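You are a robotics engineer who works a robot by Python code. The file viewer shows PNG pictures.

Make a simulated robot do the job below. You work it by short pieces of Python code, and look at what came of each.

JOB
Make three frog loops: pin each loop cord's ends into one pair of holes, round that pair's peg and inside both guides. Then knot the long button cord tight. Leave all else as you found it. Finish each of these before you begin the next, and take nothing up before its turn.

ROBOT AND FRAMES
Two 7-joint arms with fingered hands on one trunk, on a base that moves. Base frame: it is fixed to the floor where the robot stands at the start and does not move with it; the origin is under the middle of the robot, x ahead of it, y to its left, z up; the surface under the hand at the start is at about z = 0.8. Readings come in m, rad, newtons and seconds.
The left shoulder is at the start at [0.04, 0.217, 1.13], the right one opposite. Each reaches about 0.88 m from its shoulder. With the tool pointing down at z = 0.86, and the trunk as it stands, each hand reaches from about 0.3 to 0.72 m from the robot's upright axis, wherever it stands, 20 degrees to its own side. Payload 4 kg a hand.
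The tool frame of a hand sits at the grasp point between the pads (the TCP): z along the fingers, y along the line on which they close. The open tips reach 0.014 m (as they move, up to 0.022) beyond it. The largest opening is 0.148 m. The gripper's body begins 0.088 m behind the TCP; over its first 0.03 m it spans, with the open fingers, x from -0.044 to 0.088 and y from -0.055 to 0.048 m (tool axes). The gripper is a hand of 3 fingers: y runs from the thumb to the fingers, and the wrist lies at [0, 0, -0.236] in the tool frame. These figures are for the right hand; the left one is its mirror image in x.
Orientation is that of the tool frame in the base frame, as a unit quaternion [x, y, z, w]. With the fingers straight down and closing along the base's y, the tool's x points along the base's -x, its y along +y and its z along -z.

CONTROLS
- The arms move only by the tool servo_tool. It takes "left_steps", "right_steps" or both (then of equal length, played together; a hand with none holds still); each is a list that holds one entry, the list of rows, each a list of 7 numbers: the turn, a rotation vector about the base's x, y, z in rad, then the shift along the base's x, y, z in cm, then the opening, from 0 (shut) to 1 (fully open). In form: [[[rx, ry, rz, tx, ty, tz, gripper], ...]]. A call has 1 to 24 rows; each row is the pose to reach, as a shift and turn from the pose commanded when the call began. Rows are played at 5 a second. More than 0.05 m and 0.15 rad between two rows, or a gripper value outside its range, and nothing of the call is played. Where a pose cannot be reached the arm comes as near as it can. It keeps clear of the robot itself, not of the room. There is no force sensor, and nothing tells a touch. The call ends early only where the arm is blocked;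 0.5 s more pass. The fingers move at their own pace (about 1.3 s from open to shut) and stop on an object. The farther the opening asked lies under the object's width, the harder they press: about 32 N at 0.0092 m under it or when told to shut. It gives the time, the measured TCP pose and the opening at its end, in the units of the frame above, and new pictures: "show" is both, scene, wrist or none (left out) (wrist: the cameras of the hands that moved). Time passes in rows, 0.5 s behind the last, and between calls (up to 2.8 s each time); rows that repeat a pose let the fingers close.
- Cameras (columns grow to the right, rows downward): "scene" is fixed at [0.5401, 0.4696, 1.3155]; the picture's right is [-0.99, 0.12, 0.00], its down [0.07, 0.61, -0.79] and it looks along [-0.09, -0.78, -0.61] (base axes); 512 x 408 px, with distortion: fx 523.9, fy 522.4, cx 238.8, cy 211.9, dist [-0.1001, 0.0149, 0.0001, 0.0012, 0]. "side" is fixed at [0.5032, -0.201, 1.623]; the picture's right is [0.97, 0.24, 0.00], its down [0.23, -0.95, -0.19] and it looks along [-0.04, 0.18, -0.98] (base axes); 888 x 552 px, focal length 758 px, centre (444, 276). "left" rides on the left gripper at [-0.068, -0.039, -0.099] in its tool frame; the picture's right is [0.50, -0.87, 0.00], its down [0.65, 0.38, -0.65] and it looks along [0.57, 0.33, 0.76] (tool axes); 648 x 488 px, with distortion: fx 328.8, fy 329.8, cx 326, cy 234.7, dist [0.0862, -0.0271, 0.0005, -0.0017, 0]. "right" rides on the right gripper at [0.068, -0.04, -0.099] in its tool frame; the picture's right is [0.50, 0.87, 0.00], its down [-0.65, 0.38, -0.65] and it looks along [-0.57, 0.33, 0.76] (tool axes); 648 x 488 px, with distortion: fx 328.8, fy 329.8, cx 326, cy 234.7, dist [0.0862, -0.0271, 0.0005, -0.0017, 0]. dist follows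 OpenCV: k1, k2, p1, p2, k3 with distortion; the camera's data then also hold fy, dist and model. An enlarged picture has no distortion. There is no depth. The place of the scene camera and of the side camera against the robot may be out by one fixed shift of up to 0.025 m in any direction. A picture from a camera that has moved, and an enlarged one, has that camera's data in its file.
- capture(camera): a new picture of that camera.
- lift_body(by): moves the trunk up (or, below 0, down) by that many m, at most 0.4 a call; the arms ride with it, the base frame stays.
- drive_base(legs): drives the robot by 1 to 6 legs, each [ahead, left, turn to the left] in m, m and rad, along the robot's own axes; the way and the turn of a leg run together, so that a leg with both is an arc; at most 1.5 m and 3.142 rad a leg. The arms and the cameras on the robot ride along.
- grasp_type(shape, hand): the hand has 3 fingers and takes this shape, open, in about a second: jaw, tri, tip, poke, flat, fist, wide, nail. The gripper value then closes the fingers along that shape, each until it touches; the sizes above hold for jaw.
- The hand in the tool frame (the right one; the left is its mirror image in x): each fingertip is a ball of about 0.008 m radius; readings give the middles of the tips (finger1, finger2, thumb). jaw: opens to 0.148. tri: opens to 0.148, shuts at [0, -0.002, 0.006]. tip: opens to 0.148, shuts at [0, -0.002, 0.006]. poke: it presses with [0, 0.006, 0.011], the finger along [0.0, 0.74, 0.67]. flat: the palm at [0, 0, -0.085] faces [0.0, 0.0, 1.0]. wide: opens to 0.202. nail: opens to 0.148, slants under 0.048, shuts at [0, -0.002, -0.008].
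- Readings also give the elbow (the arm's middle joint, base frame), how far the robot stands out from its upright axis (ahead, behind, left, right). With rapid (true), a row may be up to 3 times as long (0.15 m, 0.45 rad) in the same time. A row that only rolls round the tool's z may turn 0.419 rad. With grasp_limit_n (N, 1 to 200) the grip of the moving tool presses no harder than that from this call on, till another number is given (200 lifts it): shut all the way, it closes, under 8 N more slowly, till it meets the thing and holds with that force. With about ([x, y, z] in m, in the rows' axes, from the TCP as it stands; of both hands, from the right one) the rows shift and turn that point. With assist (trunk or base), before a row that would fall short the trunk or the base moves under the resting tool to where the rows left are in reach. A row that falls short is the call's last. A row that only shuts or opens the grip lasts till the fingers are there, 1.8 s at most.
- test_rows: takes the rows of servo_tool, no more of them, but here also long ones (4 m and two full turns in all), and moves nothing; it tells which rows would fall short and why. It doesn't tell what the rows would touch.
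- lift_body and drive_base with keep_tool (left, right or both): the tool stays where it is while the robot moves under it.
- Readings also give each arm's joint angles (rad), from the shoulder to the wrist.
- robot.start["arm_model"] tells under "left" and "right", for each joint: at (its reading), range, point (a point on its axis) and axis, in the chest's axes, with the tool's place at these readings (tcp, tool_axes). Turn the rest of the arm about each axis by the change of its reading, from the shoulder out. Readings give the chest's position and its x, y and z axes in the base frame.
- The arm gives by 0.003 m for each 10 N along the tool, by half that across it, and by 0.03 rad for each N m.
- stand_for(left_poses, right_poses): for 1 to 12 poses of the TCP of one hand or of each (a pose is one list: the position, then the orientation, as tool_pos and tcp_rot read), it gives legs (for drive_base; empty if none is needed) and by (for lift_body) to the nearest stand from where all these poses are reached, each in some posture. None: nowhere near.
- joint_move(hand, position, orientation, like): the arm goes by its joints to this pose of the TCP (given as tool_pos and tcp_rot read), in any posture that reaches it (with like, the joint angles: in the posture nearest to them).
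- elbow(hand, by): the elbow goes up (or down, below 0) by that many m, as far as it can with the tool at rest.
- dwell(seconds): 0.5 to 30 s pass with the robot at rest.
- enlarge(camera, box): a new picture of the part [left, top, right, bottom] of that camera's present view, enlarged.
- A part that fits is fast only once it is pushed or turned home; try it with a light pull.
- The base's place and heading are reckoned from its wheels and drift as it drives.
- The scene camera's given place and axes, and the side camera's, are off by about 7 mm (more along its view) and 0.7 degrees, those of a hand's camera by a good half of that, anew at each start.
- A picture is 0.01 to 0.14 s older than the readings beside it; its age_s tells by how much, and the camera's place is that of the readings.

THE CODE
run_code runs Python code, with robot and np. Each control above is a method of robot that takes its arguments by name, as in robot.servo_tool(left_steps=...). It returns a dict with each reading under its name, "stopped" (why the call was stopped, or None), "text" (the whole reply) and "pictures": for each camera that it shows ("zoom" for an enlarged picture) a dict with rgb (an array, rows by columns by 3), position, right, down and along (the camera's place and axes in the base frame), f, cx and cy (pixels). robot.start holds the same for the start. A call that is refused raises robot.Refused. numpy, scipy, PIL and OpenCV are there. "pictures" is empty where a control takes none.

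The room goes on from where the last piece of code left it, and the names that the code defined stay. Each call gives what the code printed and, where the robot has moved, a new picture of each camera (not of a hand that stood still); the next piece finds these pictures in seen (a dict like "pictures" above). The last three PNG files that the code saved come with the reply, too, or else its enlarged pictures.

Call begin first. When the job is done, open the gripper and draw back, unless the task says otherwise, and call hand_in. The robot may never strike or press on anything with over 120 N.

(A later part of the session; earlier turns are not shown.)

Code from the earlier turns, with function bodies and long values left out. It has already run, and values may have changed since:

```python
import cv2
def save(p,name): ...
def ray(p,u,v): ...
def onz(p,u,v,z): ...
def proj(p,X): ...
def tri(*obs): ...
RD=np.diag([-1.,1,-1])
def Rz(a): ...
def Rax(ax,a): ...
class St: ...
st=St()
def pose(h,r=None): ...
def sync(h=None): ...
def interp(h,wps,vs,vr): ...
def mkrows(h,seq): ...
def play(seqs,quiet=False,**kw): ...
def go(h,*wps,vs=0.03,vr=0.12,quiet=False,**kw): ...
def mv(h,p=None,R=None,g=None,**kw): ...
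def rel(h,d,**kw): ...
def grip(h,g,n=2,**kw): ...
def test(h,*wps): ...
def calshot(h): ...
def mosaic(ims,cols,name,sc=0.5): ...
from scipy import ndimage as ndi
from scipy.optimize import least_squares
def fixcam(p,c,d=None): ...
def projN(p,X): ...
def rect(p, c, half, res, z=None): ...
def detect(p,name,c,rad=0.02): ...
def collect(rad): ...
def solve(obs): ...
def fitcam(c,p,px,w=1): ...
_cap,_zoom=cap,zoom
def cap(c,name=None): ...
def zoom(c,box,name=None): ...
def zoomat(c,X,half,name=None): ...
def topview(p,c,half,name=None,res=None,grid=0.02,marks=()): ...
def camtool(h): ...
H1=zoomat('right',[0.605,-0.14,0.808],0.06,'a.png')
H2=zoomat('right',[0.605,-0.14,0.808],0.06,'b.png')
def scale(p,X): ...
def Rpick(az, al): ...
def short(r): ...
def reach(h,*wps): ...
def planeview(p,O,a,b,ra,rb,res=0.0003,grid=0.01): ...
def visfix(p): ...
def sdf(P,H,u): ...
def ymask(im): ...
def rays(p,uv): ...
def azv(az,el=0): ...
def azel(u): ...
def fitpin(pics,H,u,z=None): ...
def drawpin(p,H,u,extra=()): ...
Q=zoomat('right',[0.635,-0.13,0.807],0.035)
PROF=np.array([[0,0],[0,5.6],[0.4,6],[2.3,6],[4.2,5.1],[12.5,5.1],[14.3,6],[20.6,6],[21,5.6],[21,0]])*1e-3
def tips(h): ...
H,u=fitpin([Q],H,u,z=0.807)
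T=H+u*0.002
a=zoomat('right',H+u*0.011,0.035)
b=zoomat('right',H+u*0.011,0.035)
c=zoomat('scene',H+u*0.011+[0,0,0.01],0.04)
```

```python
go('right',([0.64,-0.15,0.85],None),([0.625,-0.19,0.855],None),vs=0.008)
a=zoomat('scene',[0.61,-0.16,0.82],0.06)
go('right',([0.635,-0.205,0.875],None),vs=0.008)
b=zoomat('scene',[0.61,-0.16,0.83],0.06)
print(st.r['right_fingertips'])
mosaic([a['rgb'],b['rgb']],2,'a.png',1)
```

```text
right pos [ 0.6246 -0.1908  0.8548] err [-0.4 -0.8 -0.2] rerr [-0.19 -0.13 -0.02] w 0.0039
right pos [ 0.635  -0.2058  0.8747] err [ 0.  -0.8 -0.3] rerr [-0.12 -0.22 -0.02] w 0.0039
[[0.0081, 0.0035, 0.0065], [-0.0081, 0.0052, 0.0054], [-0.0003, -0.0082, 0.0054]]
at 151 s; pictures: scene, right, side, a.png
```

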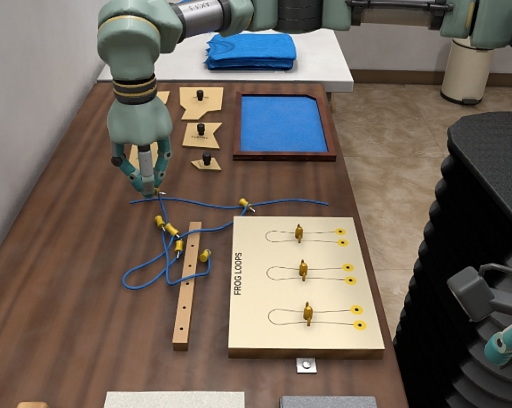

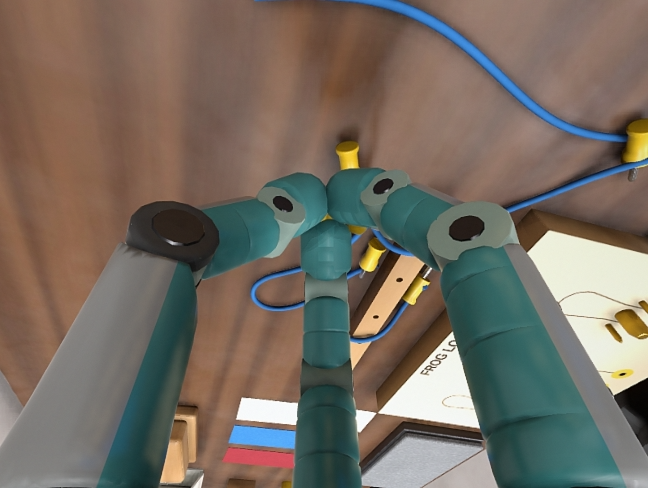

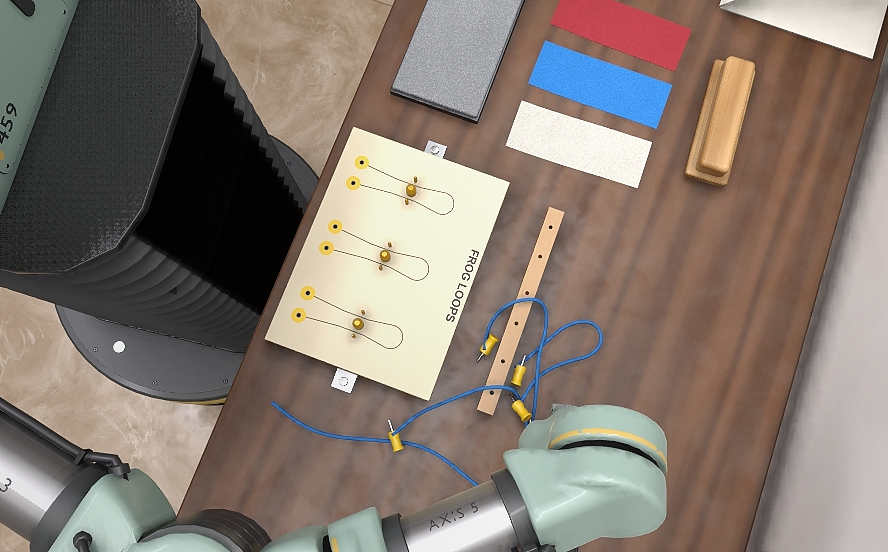

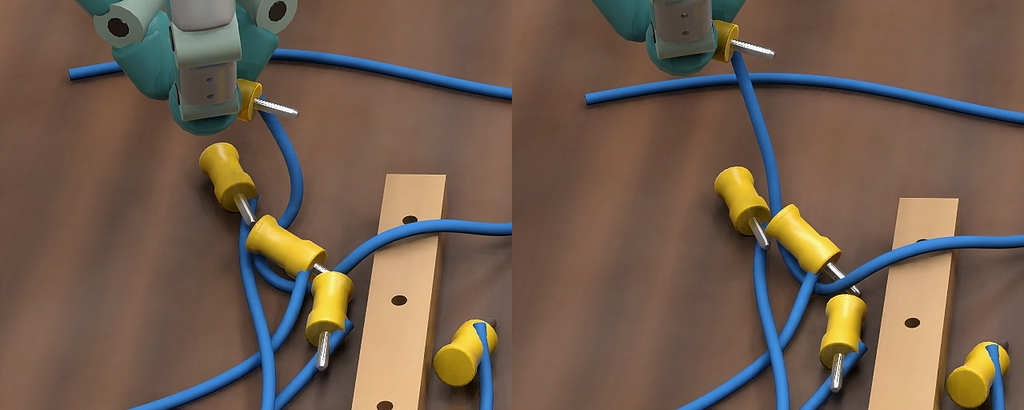

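```python
ims=[]
for p in ([0.61,-0.21,0.885],[0.585,-0.215,0.895],[0.56,-0.22,0.905]):
    mv('right',p,vs=0.008)
    ims.append(zoomat('scene',[0.59,-0.17,0.83],0.075)['rgb'])
mosaic(ims,3,'a.png',1)
```

```text
right pos [ 0.6097 -0.2102  0.8837] err [-0.3 -0.2 -1.3] rerr [-0.28 -0.2  -0.02] w 0.0039
right pos [ 0.5855 -0.2161  0.895 ] err [ 0.5 -1.1  0. ] rerr [-0.28 -0.2  -0.02] w 0.0039
right pos [ 0.5587 -0.219   0.9058] err [-1.3  1.   0.8] rerr [-0.28 -0.2  -0.02] w 0.0039
at 156 s; pictures: scene, right, side, a.png
```

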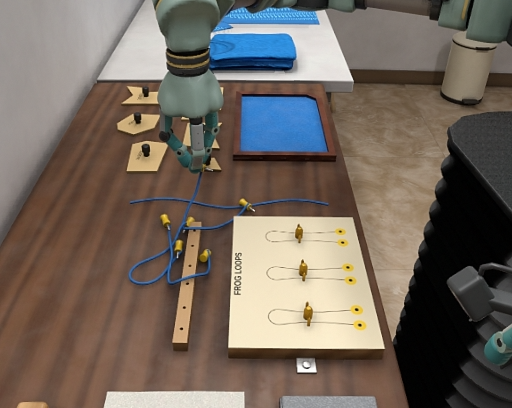

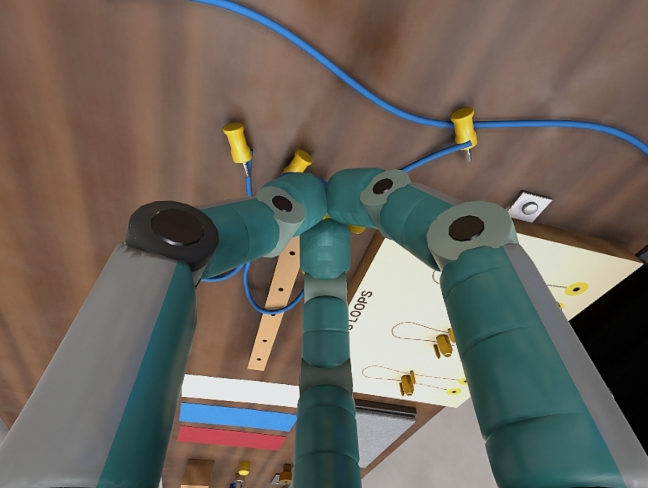

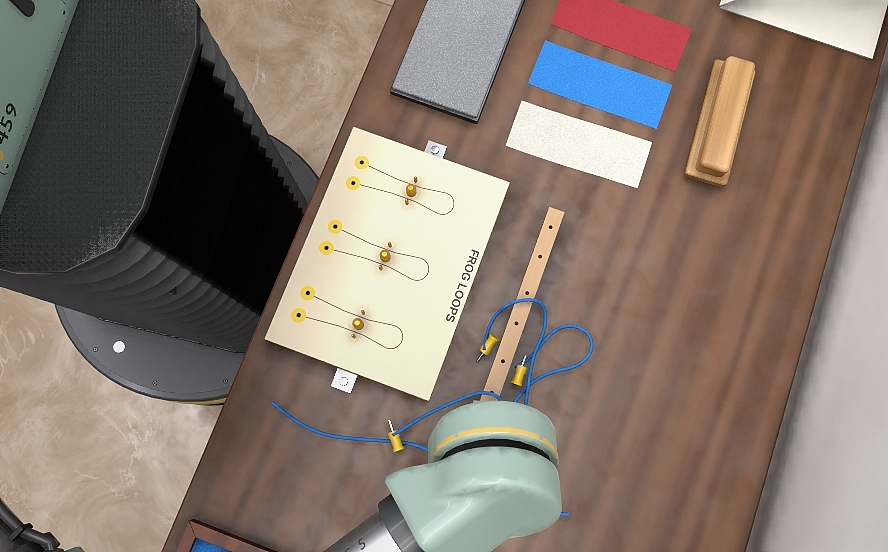

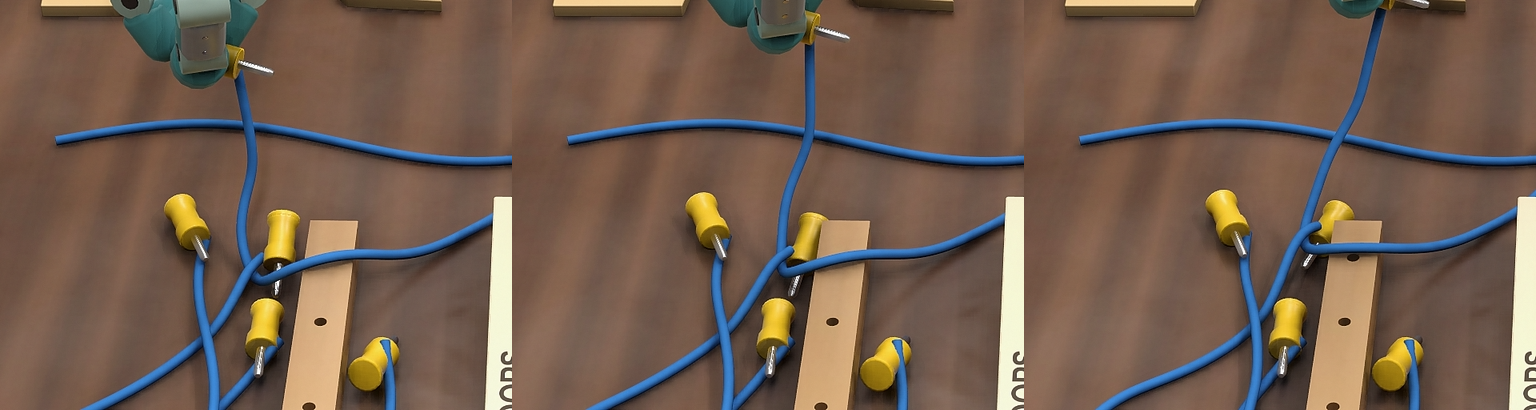

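```python
ims=[]
for p in ([0.56,-0.22,0.93],[0.555,-0.22,0.955],[0.55,-0.22,0.98]):
    mv('right',p,vs=0.008)
    ims.append(zoomat('scene',[0.56,-0.18,0.85],0.085)['rgb'])
mosaic(ims,3,'a.png',1)
```

```text
right pos [ 0.5595 -0.2198  0.9301] err [-0.5  0.2  0.1] rerr [-0.19 -0.13 -0.02] w 0.0
right pos [ 0.5543 -0.22    0.9538] err [-0.7  0.  -1.2] rerr [-0.28 -0.2  -0.02] w 0.0
right pos [ 0.5488 -0.2207  0.9797] err [-1.2 -0.7 -0.3] rerr [-0.19 -0.13 -0.02] w 0.0
at 163 s; pictures: scene, right, side, a.png
```

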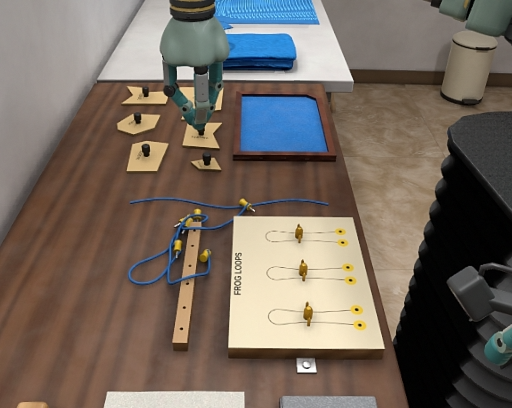

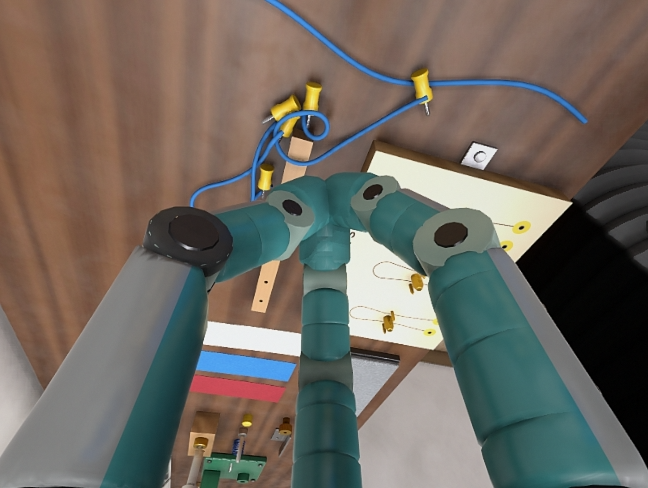

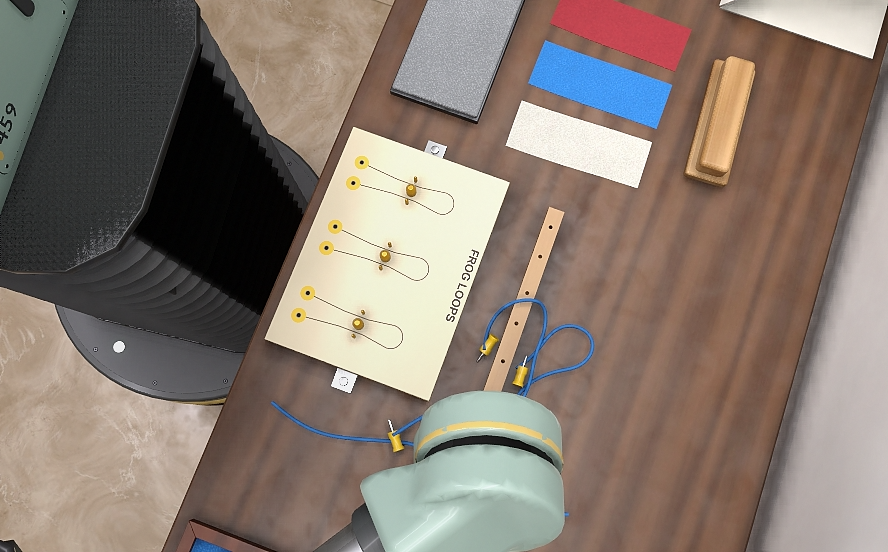

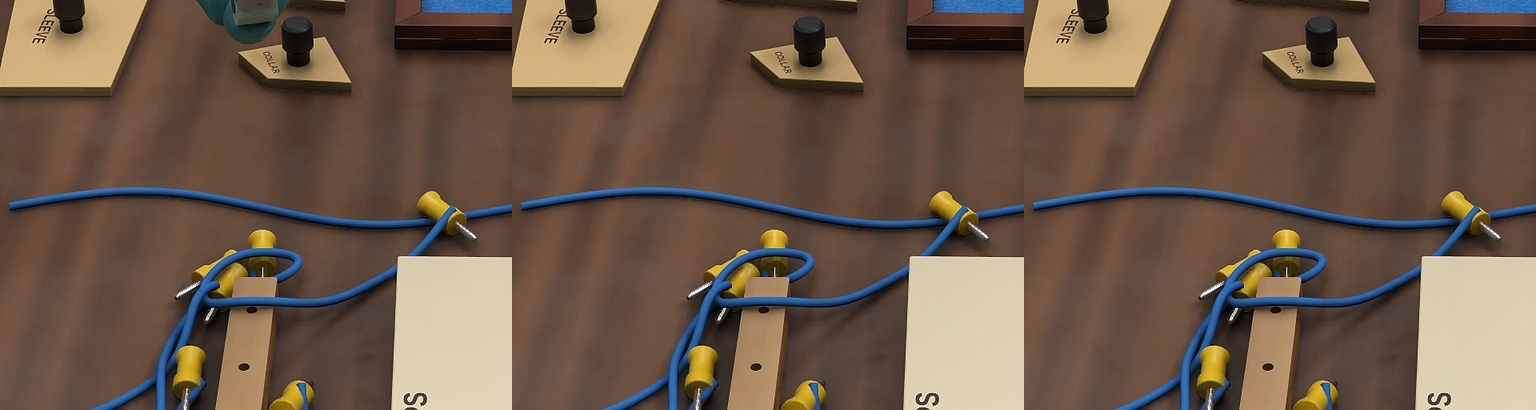

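```python
mv('right',[0.575,-0.20,0.90],Rz(68)@RD,g=1.0)
mv('right',[0.58,-0.19,0.87])
H1=zoomat('right',[0.575,-0.18,0.808],0.045,'a.png')
mv('right',[0.60,-0.17,0.87],Rz(150)@RD)
H2=zoomat('right',[0.575,-0.18,0.808],0.045,'b.png')
mv('right',[0.45,-0.33,1.0],Rz(40)@RD)
p=zoom('side',[350,270,650,500]); topview(p,[0.56,-0.14,0.806],(0.13,0.12),'c.png')
```

```text
right pos [ 0.5761 -0.2006  0.9007] err [ 1.1 -0.6  0.7] rerr [-0.09 -0.06  0.08] w 0.1443
right pos [ 0.5802 -0.1903  0.8703] err [ 0.2 -0.3  0.3] rerr [-0.1  -0.06 -0.02] w 0.1461
right pos [ 0.5997 -0.1711  0.87  ] err [-0.3 -1.1  0. ] rerr [ 0.11 -0.03 -0.02] w 0.1461
right pos [ 0.4502 -0.3312  1.    ] err [ 0.2 -1.2  0. ] rerr [-0.18 -0.19 -0.23] w 0.1461
at 173 s; pictures: scene, right, side, a.png, b.png, c.png
```

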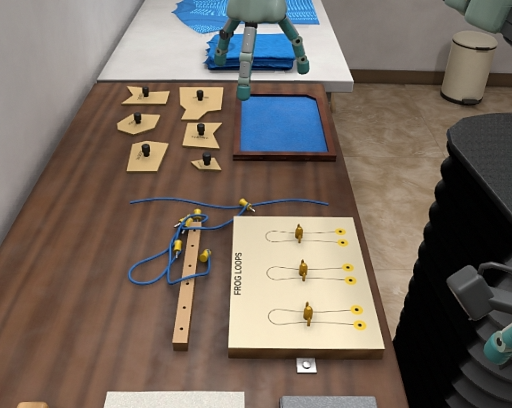

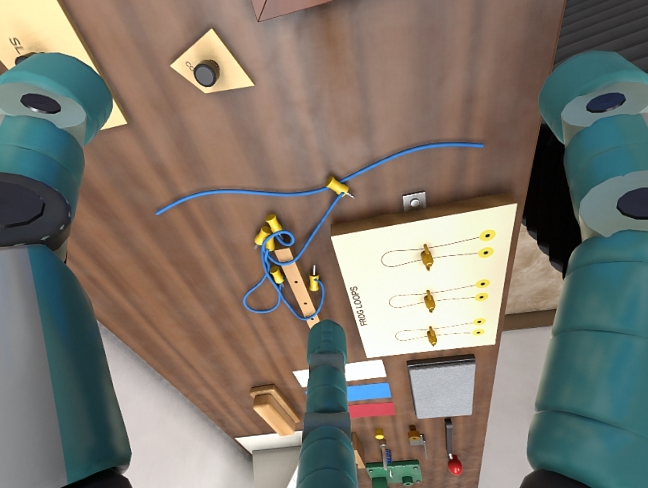

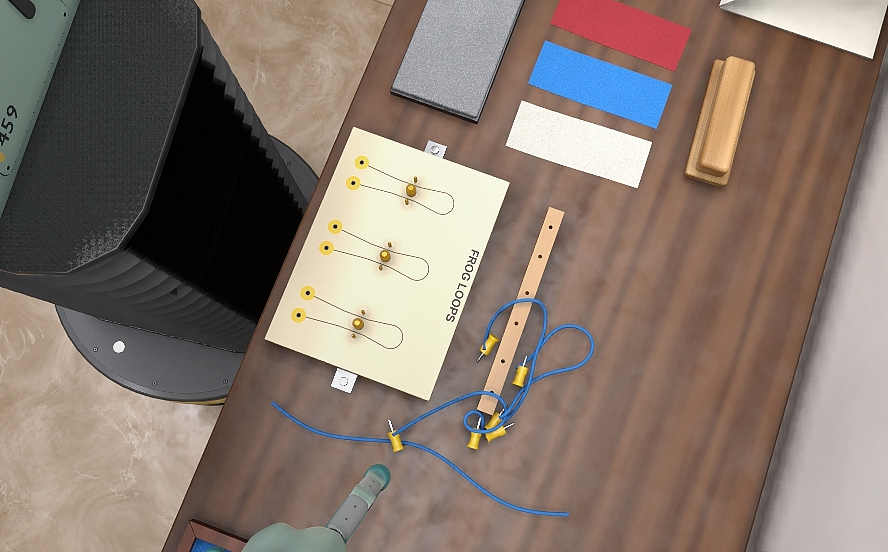

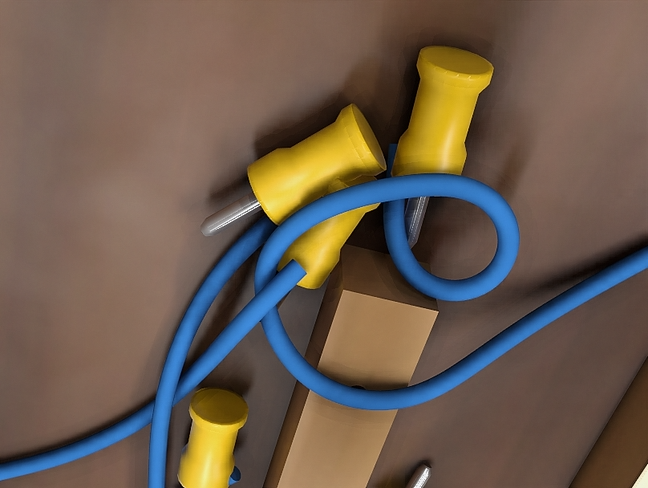

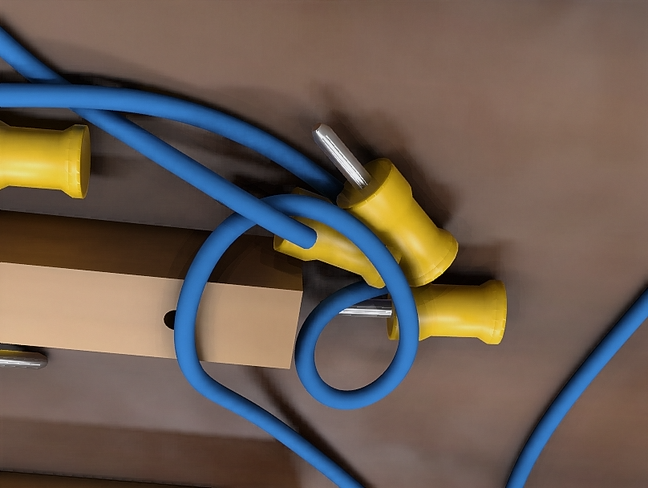

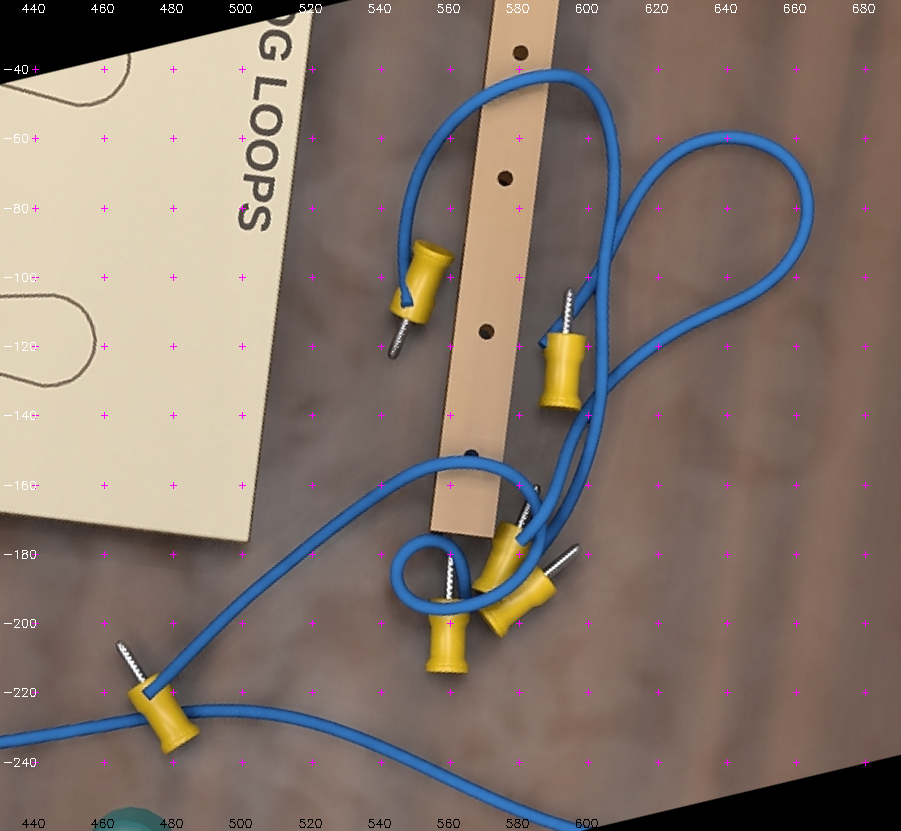

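```python
def bmask(im):
    hsv=cv2.cvtColor(np.asarray(im).astype(np.uint8),cv2.COLOR_RGB2HSV); h,s,v=[hsv[...,i].astype(int) for i in range(3)]
    return (h>=100)&(h<=120)&(s>90)&(v>40)
def bdt(p):
    if '_dt' not in p:
        m=bmask(p['rgb']); p['_dt']=ndi.gaussian_filter(ndi.distance_transform_edt(m)-ndi.distance_transform_edt(~m),1.0)
    return p['_dt']
def cordpt(pics,X0,az,lat=0.008,zr=(0.800,0.835)):
    n=azv(az+90); L,Z=np.meshgrid(np.arange(-lat,lat,0.00025),np.arange(zr[0],zr[1],0.00025))
    P=np.array([X0[0],X0[1],0])+L.reshape(-1,1)*n+Z.reshape(-1,1)*np.array([0,0,1.]); sc=0
    for p in pics:
        uv=projN(p,P); sc=sc+ndi.map_coordinates(bdt(p),uv.T[::-1],order=1,cval=-50)*scale(p,P.mean(0))
    i=np.argmax(sc); return P[i],round(sc[i]/len(pics)*1000,2)
pa=zoom('side',[380,330,560,460]); pb=zoomat('scene',[0.54,-0.17,0.81],0.06)
for X,az in [((0.49,-0.204),44),((0.52,-0.177),38),((0.532,-0.167),36),((0.54,-0.162),33),((0.55,-0.156),20),((0.565,-0.153),0)]:
    print(cordpt([pa,pb],X,az,zr=(0.8,0.826)))
for X,az in [((0.40,-0.237),0),((0.60,-0.261),-10),((0.65,-0.262),10)]:
    print(cordpt([zoom('side',[260,380,600,540]),zoomat('scene',[X[0],X[1],0.8],0.04)],X,az,zr=(0.79,0.82)))
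```

```text
(array([ 0.4897, -0.2036,  0.803 ]), np.float64(1.73))
(array([ 0.52  , -0.177 ,  0.8035]), np.float64(1.6))
(array([ 0.5324, -0.1676,  0.807 ]), np.float64(1.61))
(array([ 0.5401, -0.1622,  0.8107]), np.float64(1.66))
(array([ 0.5503, -0.1567,  0.8165]), np.float64(1.72))
(array([ 0.565 , -0.1542,  0.8205]), np.float64(1.65))
(array([ 0.4   , -0.2367,  0.8015]), np.float64(1.66))
(array([ 0.6   , -0.2608,  0.802 ]), np.float64(1.63))
(array([ 0.65 , -0.262,  0.802]), np.float64(1.68))
at 173 s; pictures: 258_zoom.png, 259_zoom.png, 261_zoom.png
```

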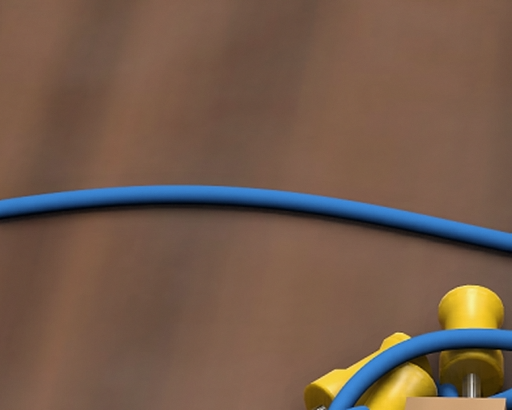

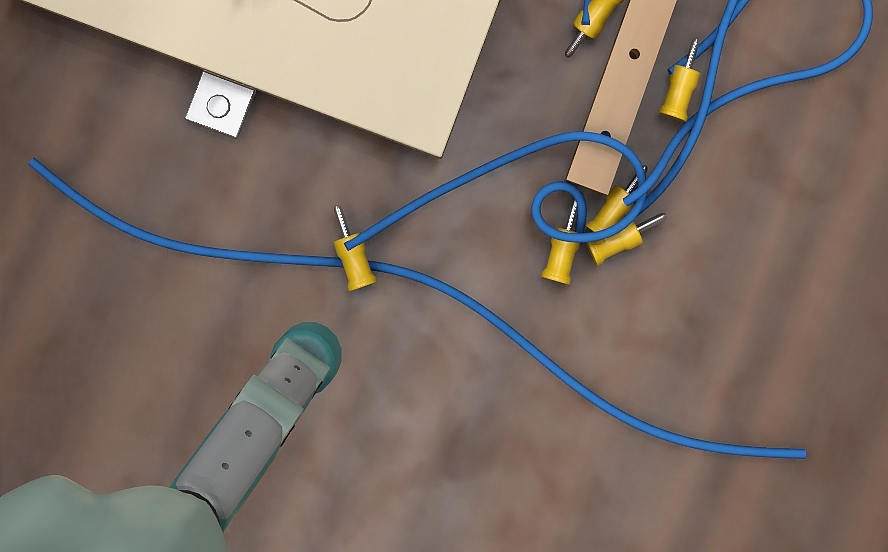

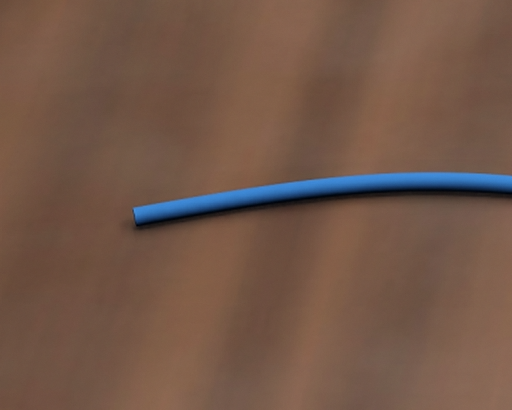

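```python
ZT=0.800
mv('right',[0.5655,-0.155,0.90],RD,g=0.12)
mv('right',[0.5655,-0.155,0.845],vs=0.015)
a=zoomat('right',[0.565,-0.155,0.82],0.035)
mv('right',[0.5655,-0.155,0.8308],vs=0.005)
b=zoomat('right',[0.565,-0.155,0.82],0.035)
grip('right',0.0,n=5,grasp_limit_n=10)
c=zoomat('scene',[0.565,-0.155,0.82],0.04)
rel('right',[0,0,0.02],vs=0.005)
d=zoomat('scene',[0.565,-0.155,0.825],0.04)
print(st.r['right_fingertips'])
mosaic([a['rgb'],b['rgb'],c['rgb'],d['rgb']],2,'a.png',1)
```

```text
right pos [ 0.5651 -0.155   0.8983] err [-0.4  0.  -1.7] rerr [-0.34  0.23  0.  ] w 0.0246
right pos [ 0.5659 -0.1561  0.8436] err [ 0.4 -1.1 -1.4] rerr [-0.23  0.23  0.  ] w 0.017
right pos [ 0.5651 -0.1562  0.8314] err [-0.4 -1.2  0.6] rerr [-0.34  0.23  0.  ] w 0.0172
right pos [ 0.5664 -0.1545  0.831 ] err [0.9 0.5 0.2] rerr [-0.34  0.23  0.11] w 0.0003
tips [[0.0074, 0.0052, 0.0053], [-0.0088, 0.006, 0.0043], [0.0004, -0.0013, 0.0053]]
right pos [ 0.5646 -0.155   0.8509] err [-0.9  0.   0.1] rerr [-0.23  0.23  0.  ] w 0.0004
[[0.0069, 0.0053, 0.0039], [-0.0094, 0.005, 0.0043], [0.0004, -0.0013, 0.0053]]
at 182 s; pictures: scene, right, side, a.png
```

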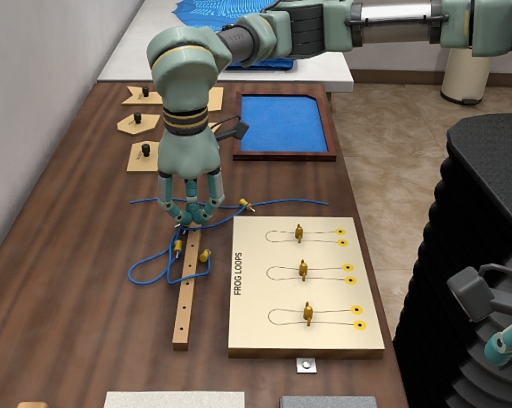

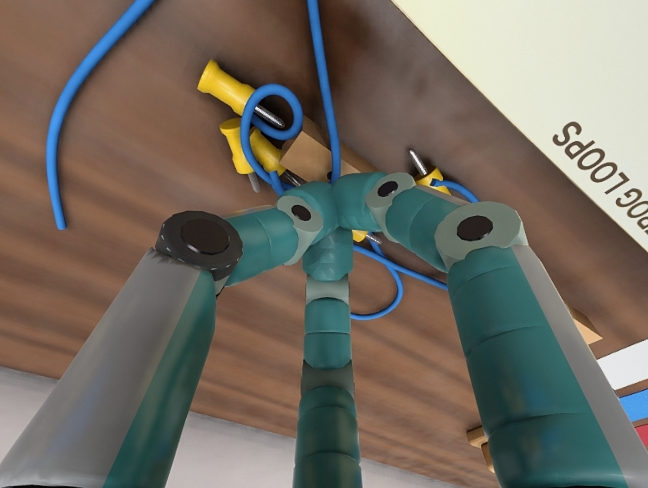

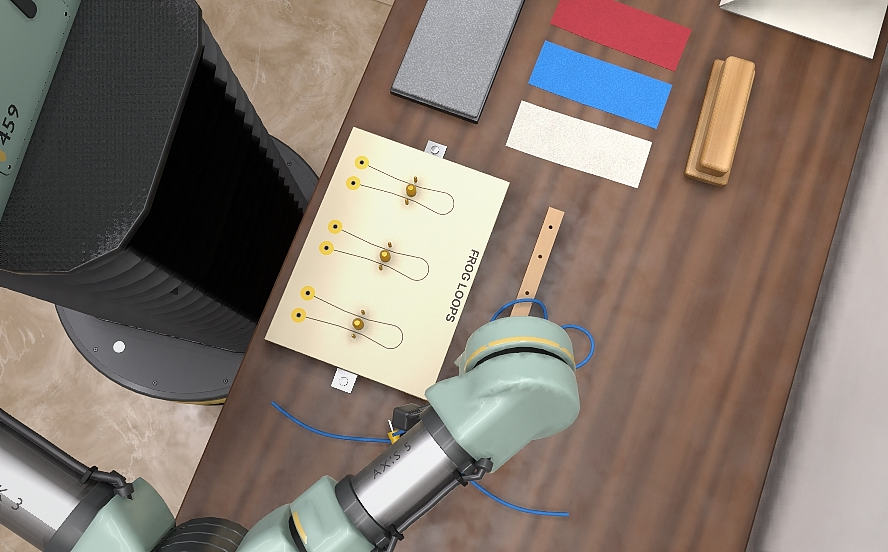

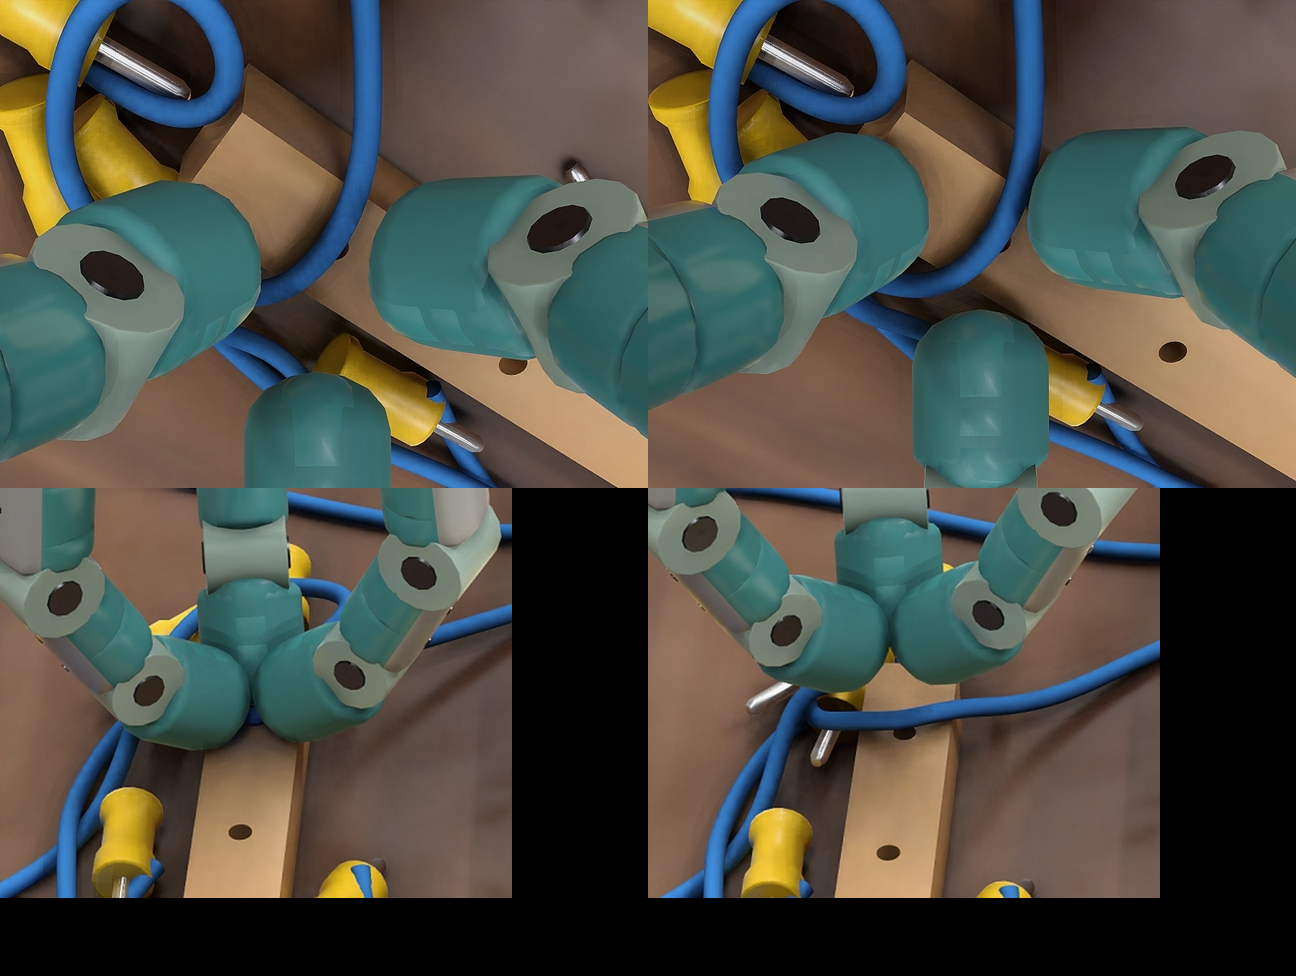

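```python
grip('right',0.12,n=3)
go('right',([0.5655,-0.155,0.88],None),([0.43,-0.29,0.88],None),([0.43,-0.29,0.83],None))
def tipinfo(h='right'):
    t=np.array(st.r[h+'_fingertips']); return 'r',(np.hypot(t[:,0],t[:,1])*1000).round(1),'z',(t[:,2]*1000).round(1),'w',st.r[h+'_grip_width']
ims=[];prev=None
for z in [0.820,0.817,0.816,0.815,0.814,0.813,0.812,0.811,0.810]:
    mv('right',[0.43,-0.29,z],vs=0.003,quiet=True)
    p=_zoom('scene',[245,140,295,180]); ims.append(p['rgb'])
    print(z,round((pose('right')[0][2]-z)*1000,1),round((fixcam(_cap('right'),'right')['position'][2]-z)*1000,1),*tipinfo())
mv('right',[0.43,-0.29,0.83])
mosaic([ims[i] for i in (0,2,4,6,7,8)],3,'a.png',1)
```

```text
right pos [ 0.5647 -0.1549  0.8509] err [-0.8  0.1  0.1] rerr [-0.23  0.23  0.  ] w 0.0165
tips [[0.0146, 0.008, 0.0062], [-0.0153, 0.0081, 0.0062], [0.0, -0.0176, 0.0055]]
right pos [ 0.4312 -0.2898  0.8315] err [1.2 0.2 1.5] rerr [-0.23  0.    0.11] w 0.0165
0.82 0.2 95.6 r [16.6 17.3 17.6] z [6.2 6.2 5.5] w 0.0165
0.817 0.6 95.6 r [16.6 17.3 17.6] z [6.2 6.2 5.5] w 0.0165
0.816 0.0 95.2 r [16.6 17.3 17.6] z [6.2 6.2 5.5] w 0.0165
0.815 0.5 96.8 r [16.6 17.3 17.6] z [6.2 6.2 5.5] w 0.0168
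0.814 1.8 97.8 r [16.6 17.3 17.6] z [6.2 6.2 5.5] w 0.0179
0.813 2.6 98.6 r [16.6 17.3 17.6] z [6.2 6.2 5.5] w 0.0182
0.812 3.5 99.4 r [16.6 17.3 17.6] z [6.2 6.2 5.5] w 0.0189
0.811 4.4 100.3 r [16.6 17.3 17.6] z [6.2 6.2 5.5] w 0.0189
0.81 5.4 100.8 r [16.6 17.3 17.6] z [6.2 6.2 5.5] w 0.0189
right pos [ 0.4288 -0.2902  0.8293] err [-1.2 -0.2 -0.7] rerr [-0.34  0.    0.11] w 0.0174
at 194 s; pictures: scene, right, side, a.png
```

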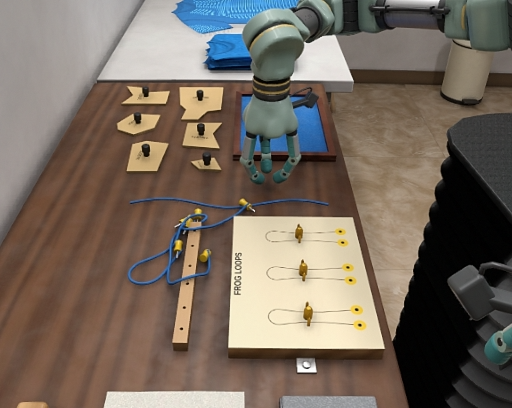

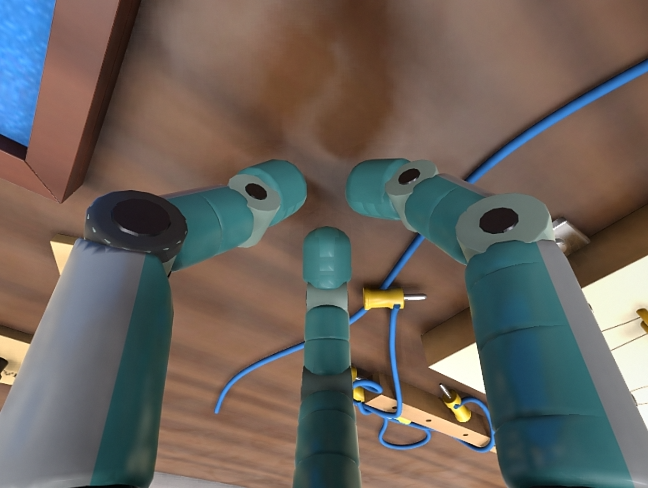

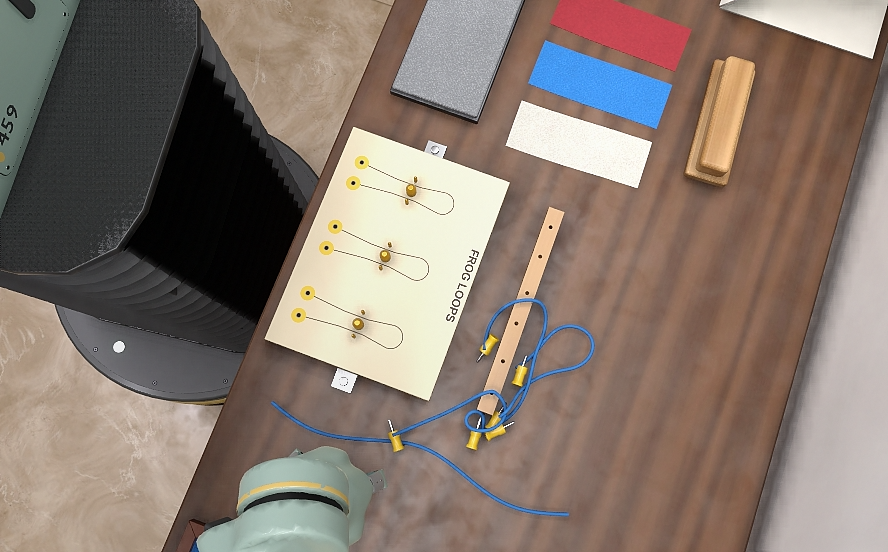

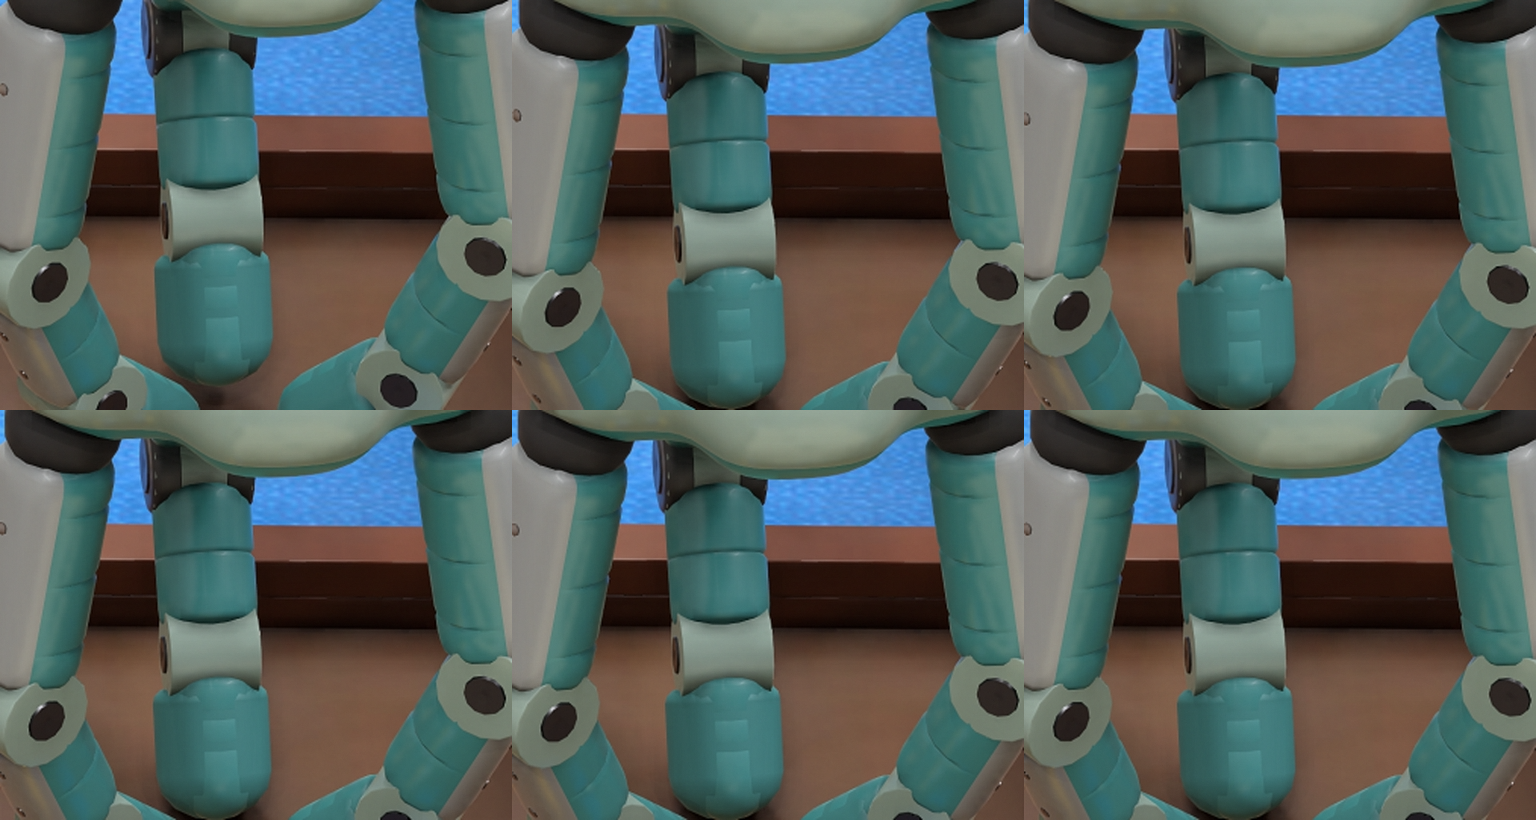

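```python
mv('right',[0.43,-0.29,0.86])
ims=[]
for lim,g in [(1,0),(3,0),(10,0),(200,0),(200,0.02),(200,0.04)]:
    grip('right',0.12,n=3,quiet=True)
    t0=st.r['time']
    grip('right',g,n=1,grasp_limit_n=lim,quiet=True); t1=st.r['time']; a=tipinfo()
    grip('right',g,n=6,quiet=True)
    print(lim,g,round(t1-t0,1),*a,'|',*tipinfo())
    ims.append(_zoom('right',[270,165,390,255])['rgb'])
mosaic(ims,3,'a.png',0.7)
print(st.r['text'])
```

```text
right pos [ 0.4283 -0.2918  0.8609] err [-1.7 -1.8  0.9] rerr [-0.23  0.    0.  ] w 0.0184
tips [[0.0144, 0.0081, 0.0063], [-0.0154, 0.008, 0.0054], [0.0, -0.0176, 0.0055]]
tips [[0.0065, 0.0038, 0.0066], [-0.0069, 0.0043, 0.0055], [-0.0001, -0.0076, 0.0067]]
tips [[0.0065, 0.0038, 0.0066], [-0.0073, 0.0044, 0.0073], [-0.0001, -0.0076, 0.0067]]
1 0 1.3 r [7.5 8.1 7.6] z [6.6 5.5 6.7] w 0.0001 | r [7.5 8.5 7.6] z [6.6 7.3 6.7] w 0.0001
tips [[0.0146, 0.0087, 0.0058], [-0.0138, 0.0089, 0.0048], [0.0005, -0.0169, 0.0059]]
tips [[0.0064, 0.0046, 0.0076], [-0.0076, 0.0039, 0.0066], [-0.0002, -0.0058, 0.0065]]
tips [[0.006, 0.0042, 0.0066], [-0.0076, 0.0039, 0.0066], [-0.0002, -0.0058, 0.0065]]
3 0 1.3 r [7.9 8.5 5.8] z [7.6 6.6 6.5] w 0.0001 | r [7.3 8.5 5.8] z [6.6 6.6 6.5] w 0.0001
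tips [[0.0153, 0.0076, 0.0059], [-0.0152, 0.0083, 0.005], [0.0011, -0.0174, 0.0066]]
tips [[0.0057, 0.0029, 0.0076], [-0.0063, 0.0029, 0.005], [0.0002, -0.0063, 0.0058]]
tips [[0.0057, 0.0029, 0.0076], [-0.0062, 0.0029, 0.0076], [0.0002, -0.0063, 0.0058]]
10 0 1.5 r [6.4 6.9 6.3] z [7.6 5.  5.8] w 0.0003 | r [6.4 6.8 6.3] z [7.6 7.6 5.8] w 0.0003
tips [[0.015, 0.0084, 0.0062], [-0.0153, 0.0082, 0.0054], [-0.0003, -0.0169, 0.0063]]
tips [[0.0048, 0.0034, 0.0059], [-0.0052, 0.0048, 0.0048], [-0.0001, -0.0033, 0.006]]
tips [[0.0048, 0.0034, 0.0059], [-0.0052, 0.0048, 0.0048], [-0.0001, -0.0033, 0.006]]
200 0 1.5 r [5.9 7.1 3.3] z [5.9 4.8 6. ] w 0.0 | r [5.9 7.1 3.3] z [5.9 4.8 6. ] w 0.0
tips [[0.015, 0.008, 0.0065], [-0.0142, 0.0078, 0.0054], [-0.0003, -0.0162, 0.0061]]
tips [[0.006, 0.0041, 0.0039], [-0.0054, 0.0028, 0.0036], [0.0007, -0.0069, 0.0038]]
tips [[0.0087, 0.005, 0.0063], [-0.0085, 0.0048, 0.0065], [0.0, -0.0103, 0.0061]]
200 0.02 1.5 r [7.3 6.1 6.9] z [3.9 3.6 3.8] w 0.0047 | r [10.   9.8 10.3] z [6.3 6.5 6.1] w 0.0022
tips [[0.0144, 0.0091, 0.0062], [-0.0152, 0.008, 0.0067], [0.0, -0.0173, 0.0057]]
tips [[0.0095, 0.0067, 0.0047], [-0.0088, 0.0063, 0.0056], [-0.0002, -0.0108, 0.0058]]
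tips [[0.0083, 0.0057, 0.0066], [-0.0086, 0.0056, 0.0062], [-0.0002, -0.0108, 0.0058]]
200 0.04 1.0 r [11.6 10.8 10.8] z [4.7 5.6 5.8] w 0.007 | r [10.1 10.3 10.8] z [6.6 6.2 5.8] w 0.007
time: 218.5
left_tool_pos: [0.3288, 0.3303, 1.002]
left_tcp_rot: [0.0, 1.0, -0.002, -0.001]
left_grip_width: 0.1479
left_shape: jaw
left_fingertips: [[-0.0704, 0.0411, 0.006], [0.0711, 0.0415, 0.007], [0.0, -0.0824, 0.0055]]
left_joint angles: [2.267, 1.239, -1.929, 2.293, -1.887, 2.03, -1.218]
left_elbow: [0.1588, 0.5547, 1.2054]
right_tool_pos: [0.4283, -0.2916, 0.8608]
right_tcp_rot: [-0.001, 1.0, -0.003, 0.0]
right_grip_width: 0.007
right_shape: jaw
right_fingertips: [[0.0083, 0.0057, 0.0066], [-0.0086, 0.0056, 0.0062], [-0.0002, -0.0108, 0.0058]]
right_joint angles: [1.29, 1.0, -1.269, 2.042, -2.396, 2.1, 1.866]
right_elbow: [0.2551, -0.5105, 1.0666]
right joints allow a turn about the tool's z of: [1.396, -5.061]
trunk travel left (down, up): [-0.293, 0.212]
robot x, y, heading: [0.0035, 0.0001, -0.001]
stands out: [0.488, 0.276, 0.624, 0.581]
chest position: [0.0047, -0.0003, 1.1189]
chest axes: [[1.0, 0.0, -0.0035], [0.0, 1.0, -0.0002], [0.0035, 0.0002, 1.0]]
at 219 s; pictures: scene, right, side, a.png
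```

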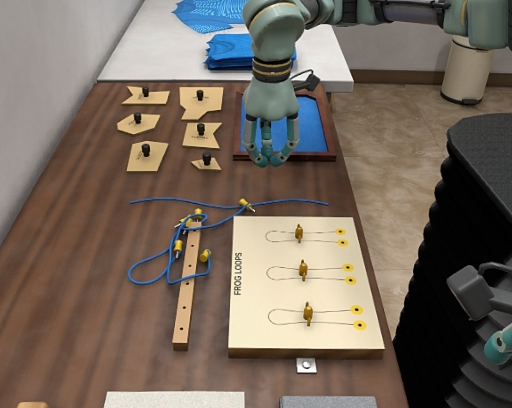

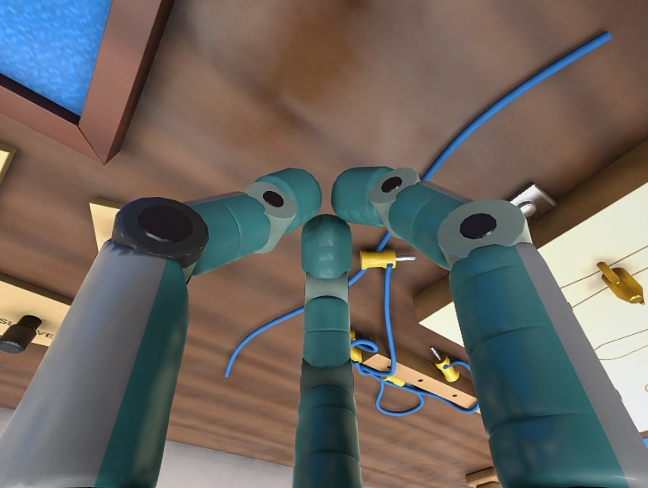

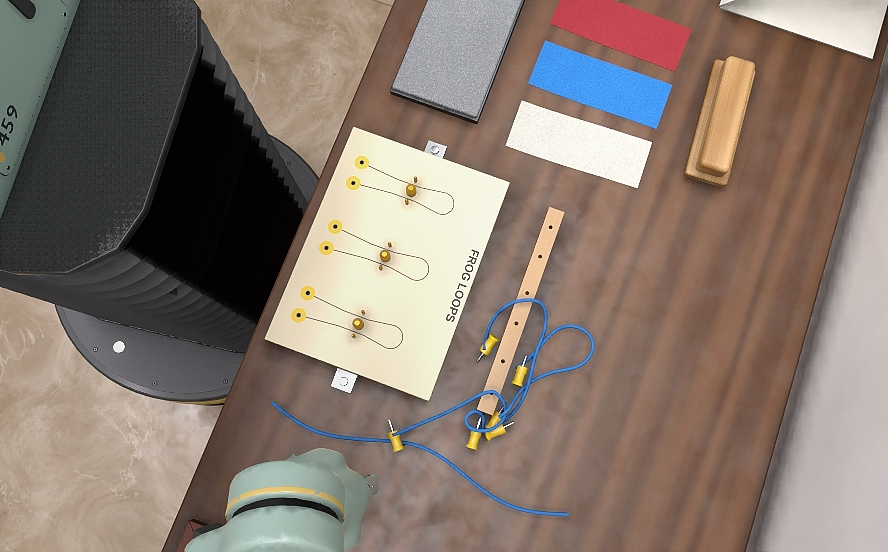

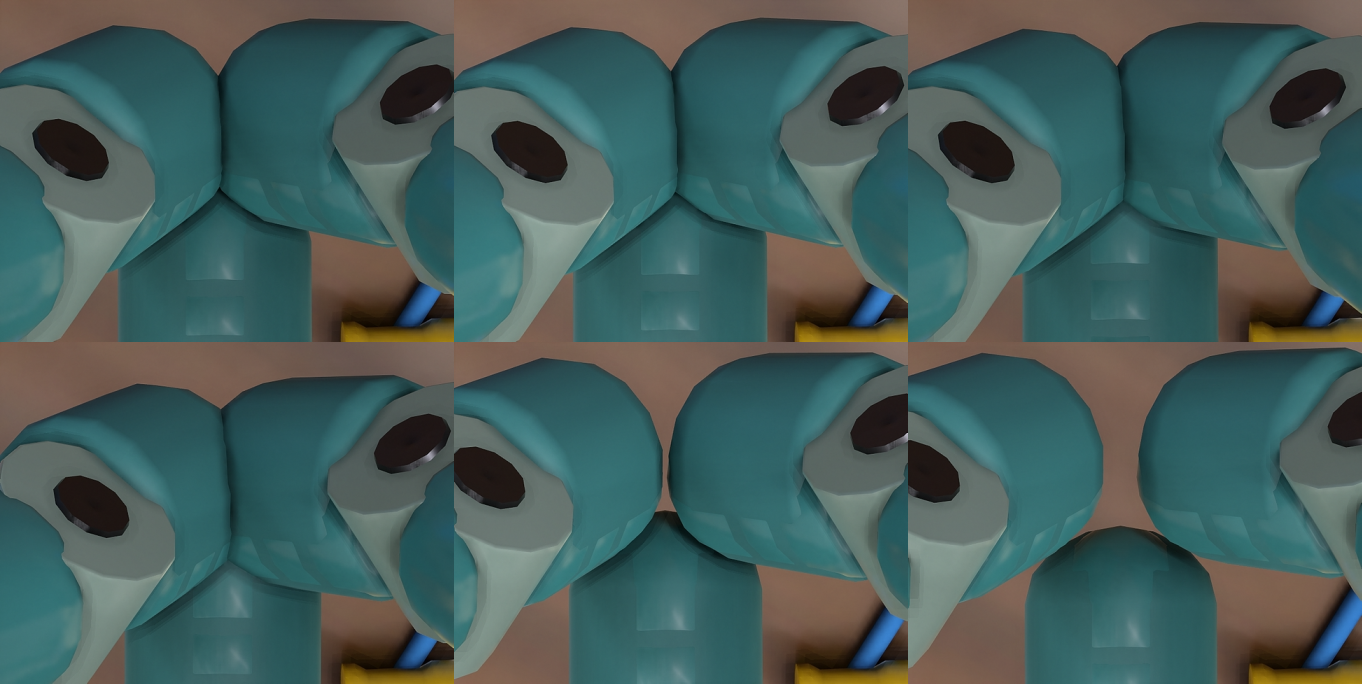

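```python
mv('right',[0.45,-0.27,0.90],g=0.3,grasp_limit_n=3)
Qs=zoomat('side',[0.476,-0.228,0.808],0.055)
mv('right',[0.478,-0.232,0.86],Rz(30)@RD)
Q=zoomat('right',[0.476,-0.228,0.808],0.035)
Qc=zoomat('scene',[0.476,-0.228,0.808],0.055)
H,u=fitpin([Q,Qc],[0.481,-0.236,0.81],azv(120,-10))
mosaic([drawpin(Q,H,u),drawpin(Qc,H,u)],2,'a.png',1)
topview(Q,[0.476,-0.228,0.802],0.03,'b.png',res=0.0001,grid=0.01);
```

```text
right pos [ 0.4502 -0.2698  0.8994] err [ 0.2  0.2 -0.6] rerr [-0.34  0.11  0.11] w 0.0453
right pos [ 0.4776 -0.2318  0.8613] err [-0.4  0.2  1.3] rerr [-0.11 -0.03  0.02] w 0.0455
pin head [ 0.4833 -0.2346  0.8067] az,el (122.2, -0.1) medres 0.72
at 221 s; pictures: scene, right, side, a.png, b.png
```

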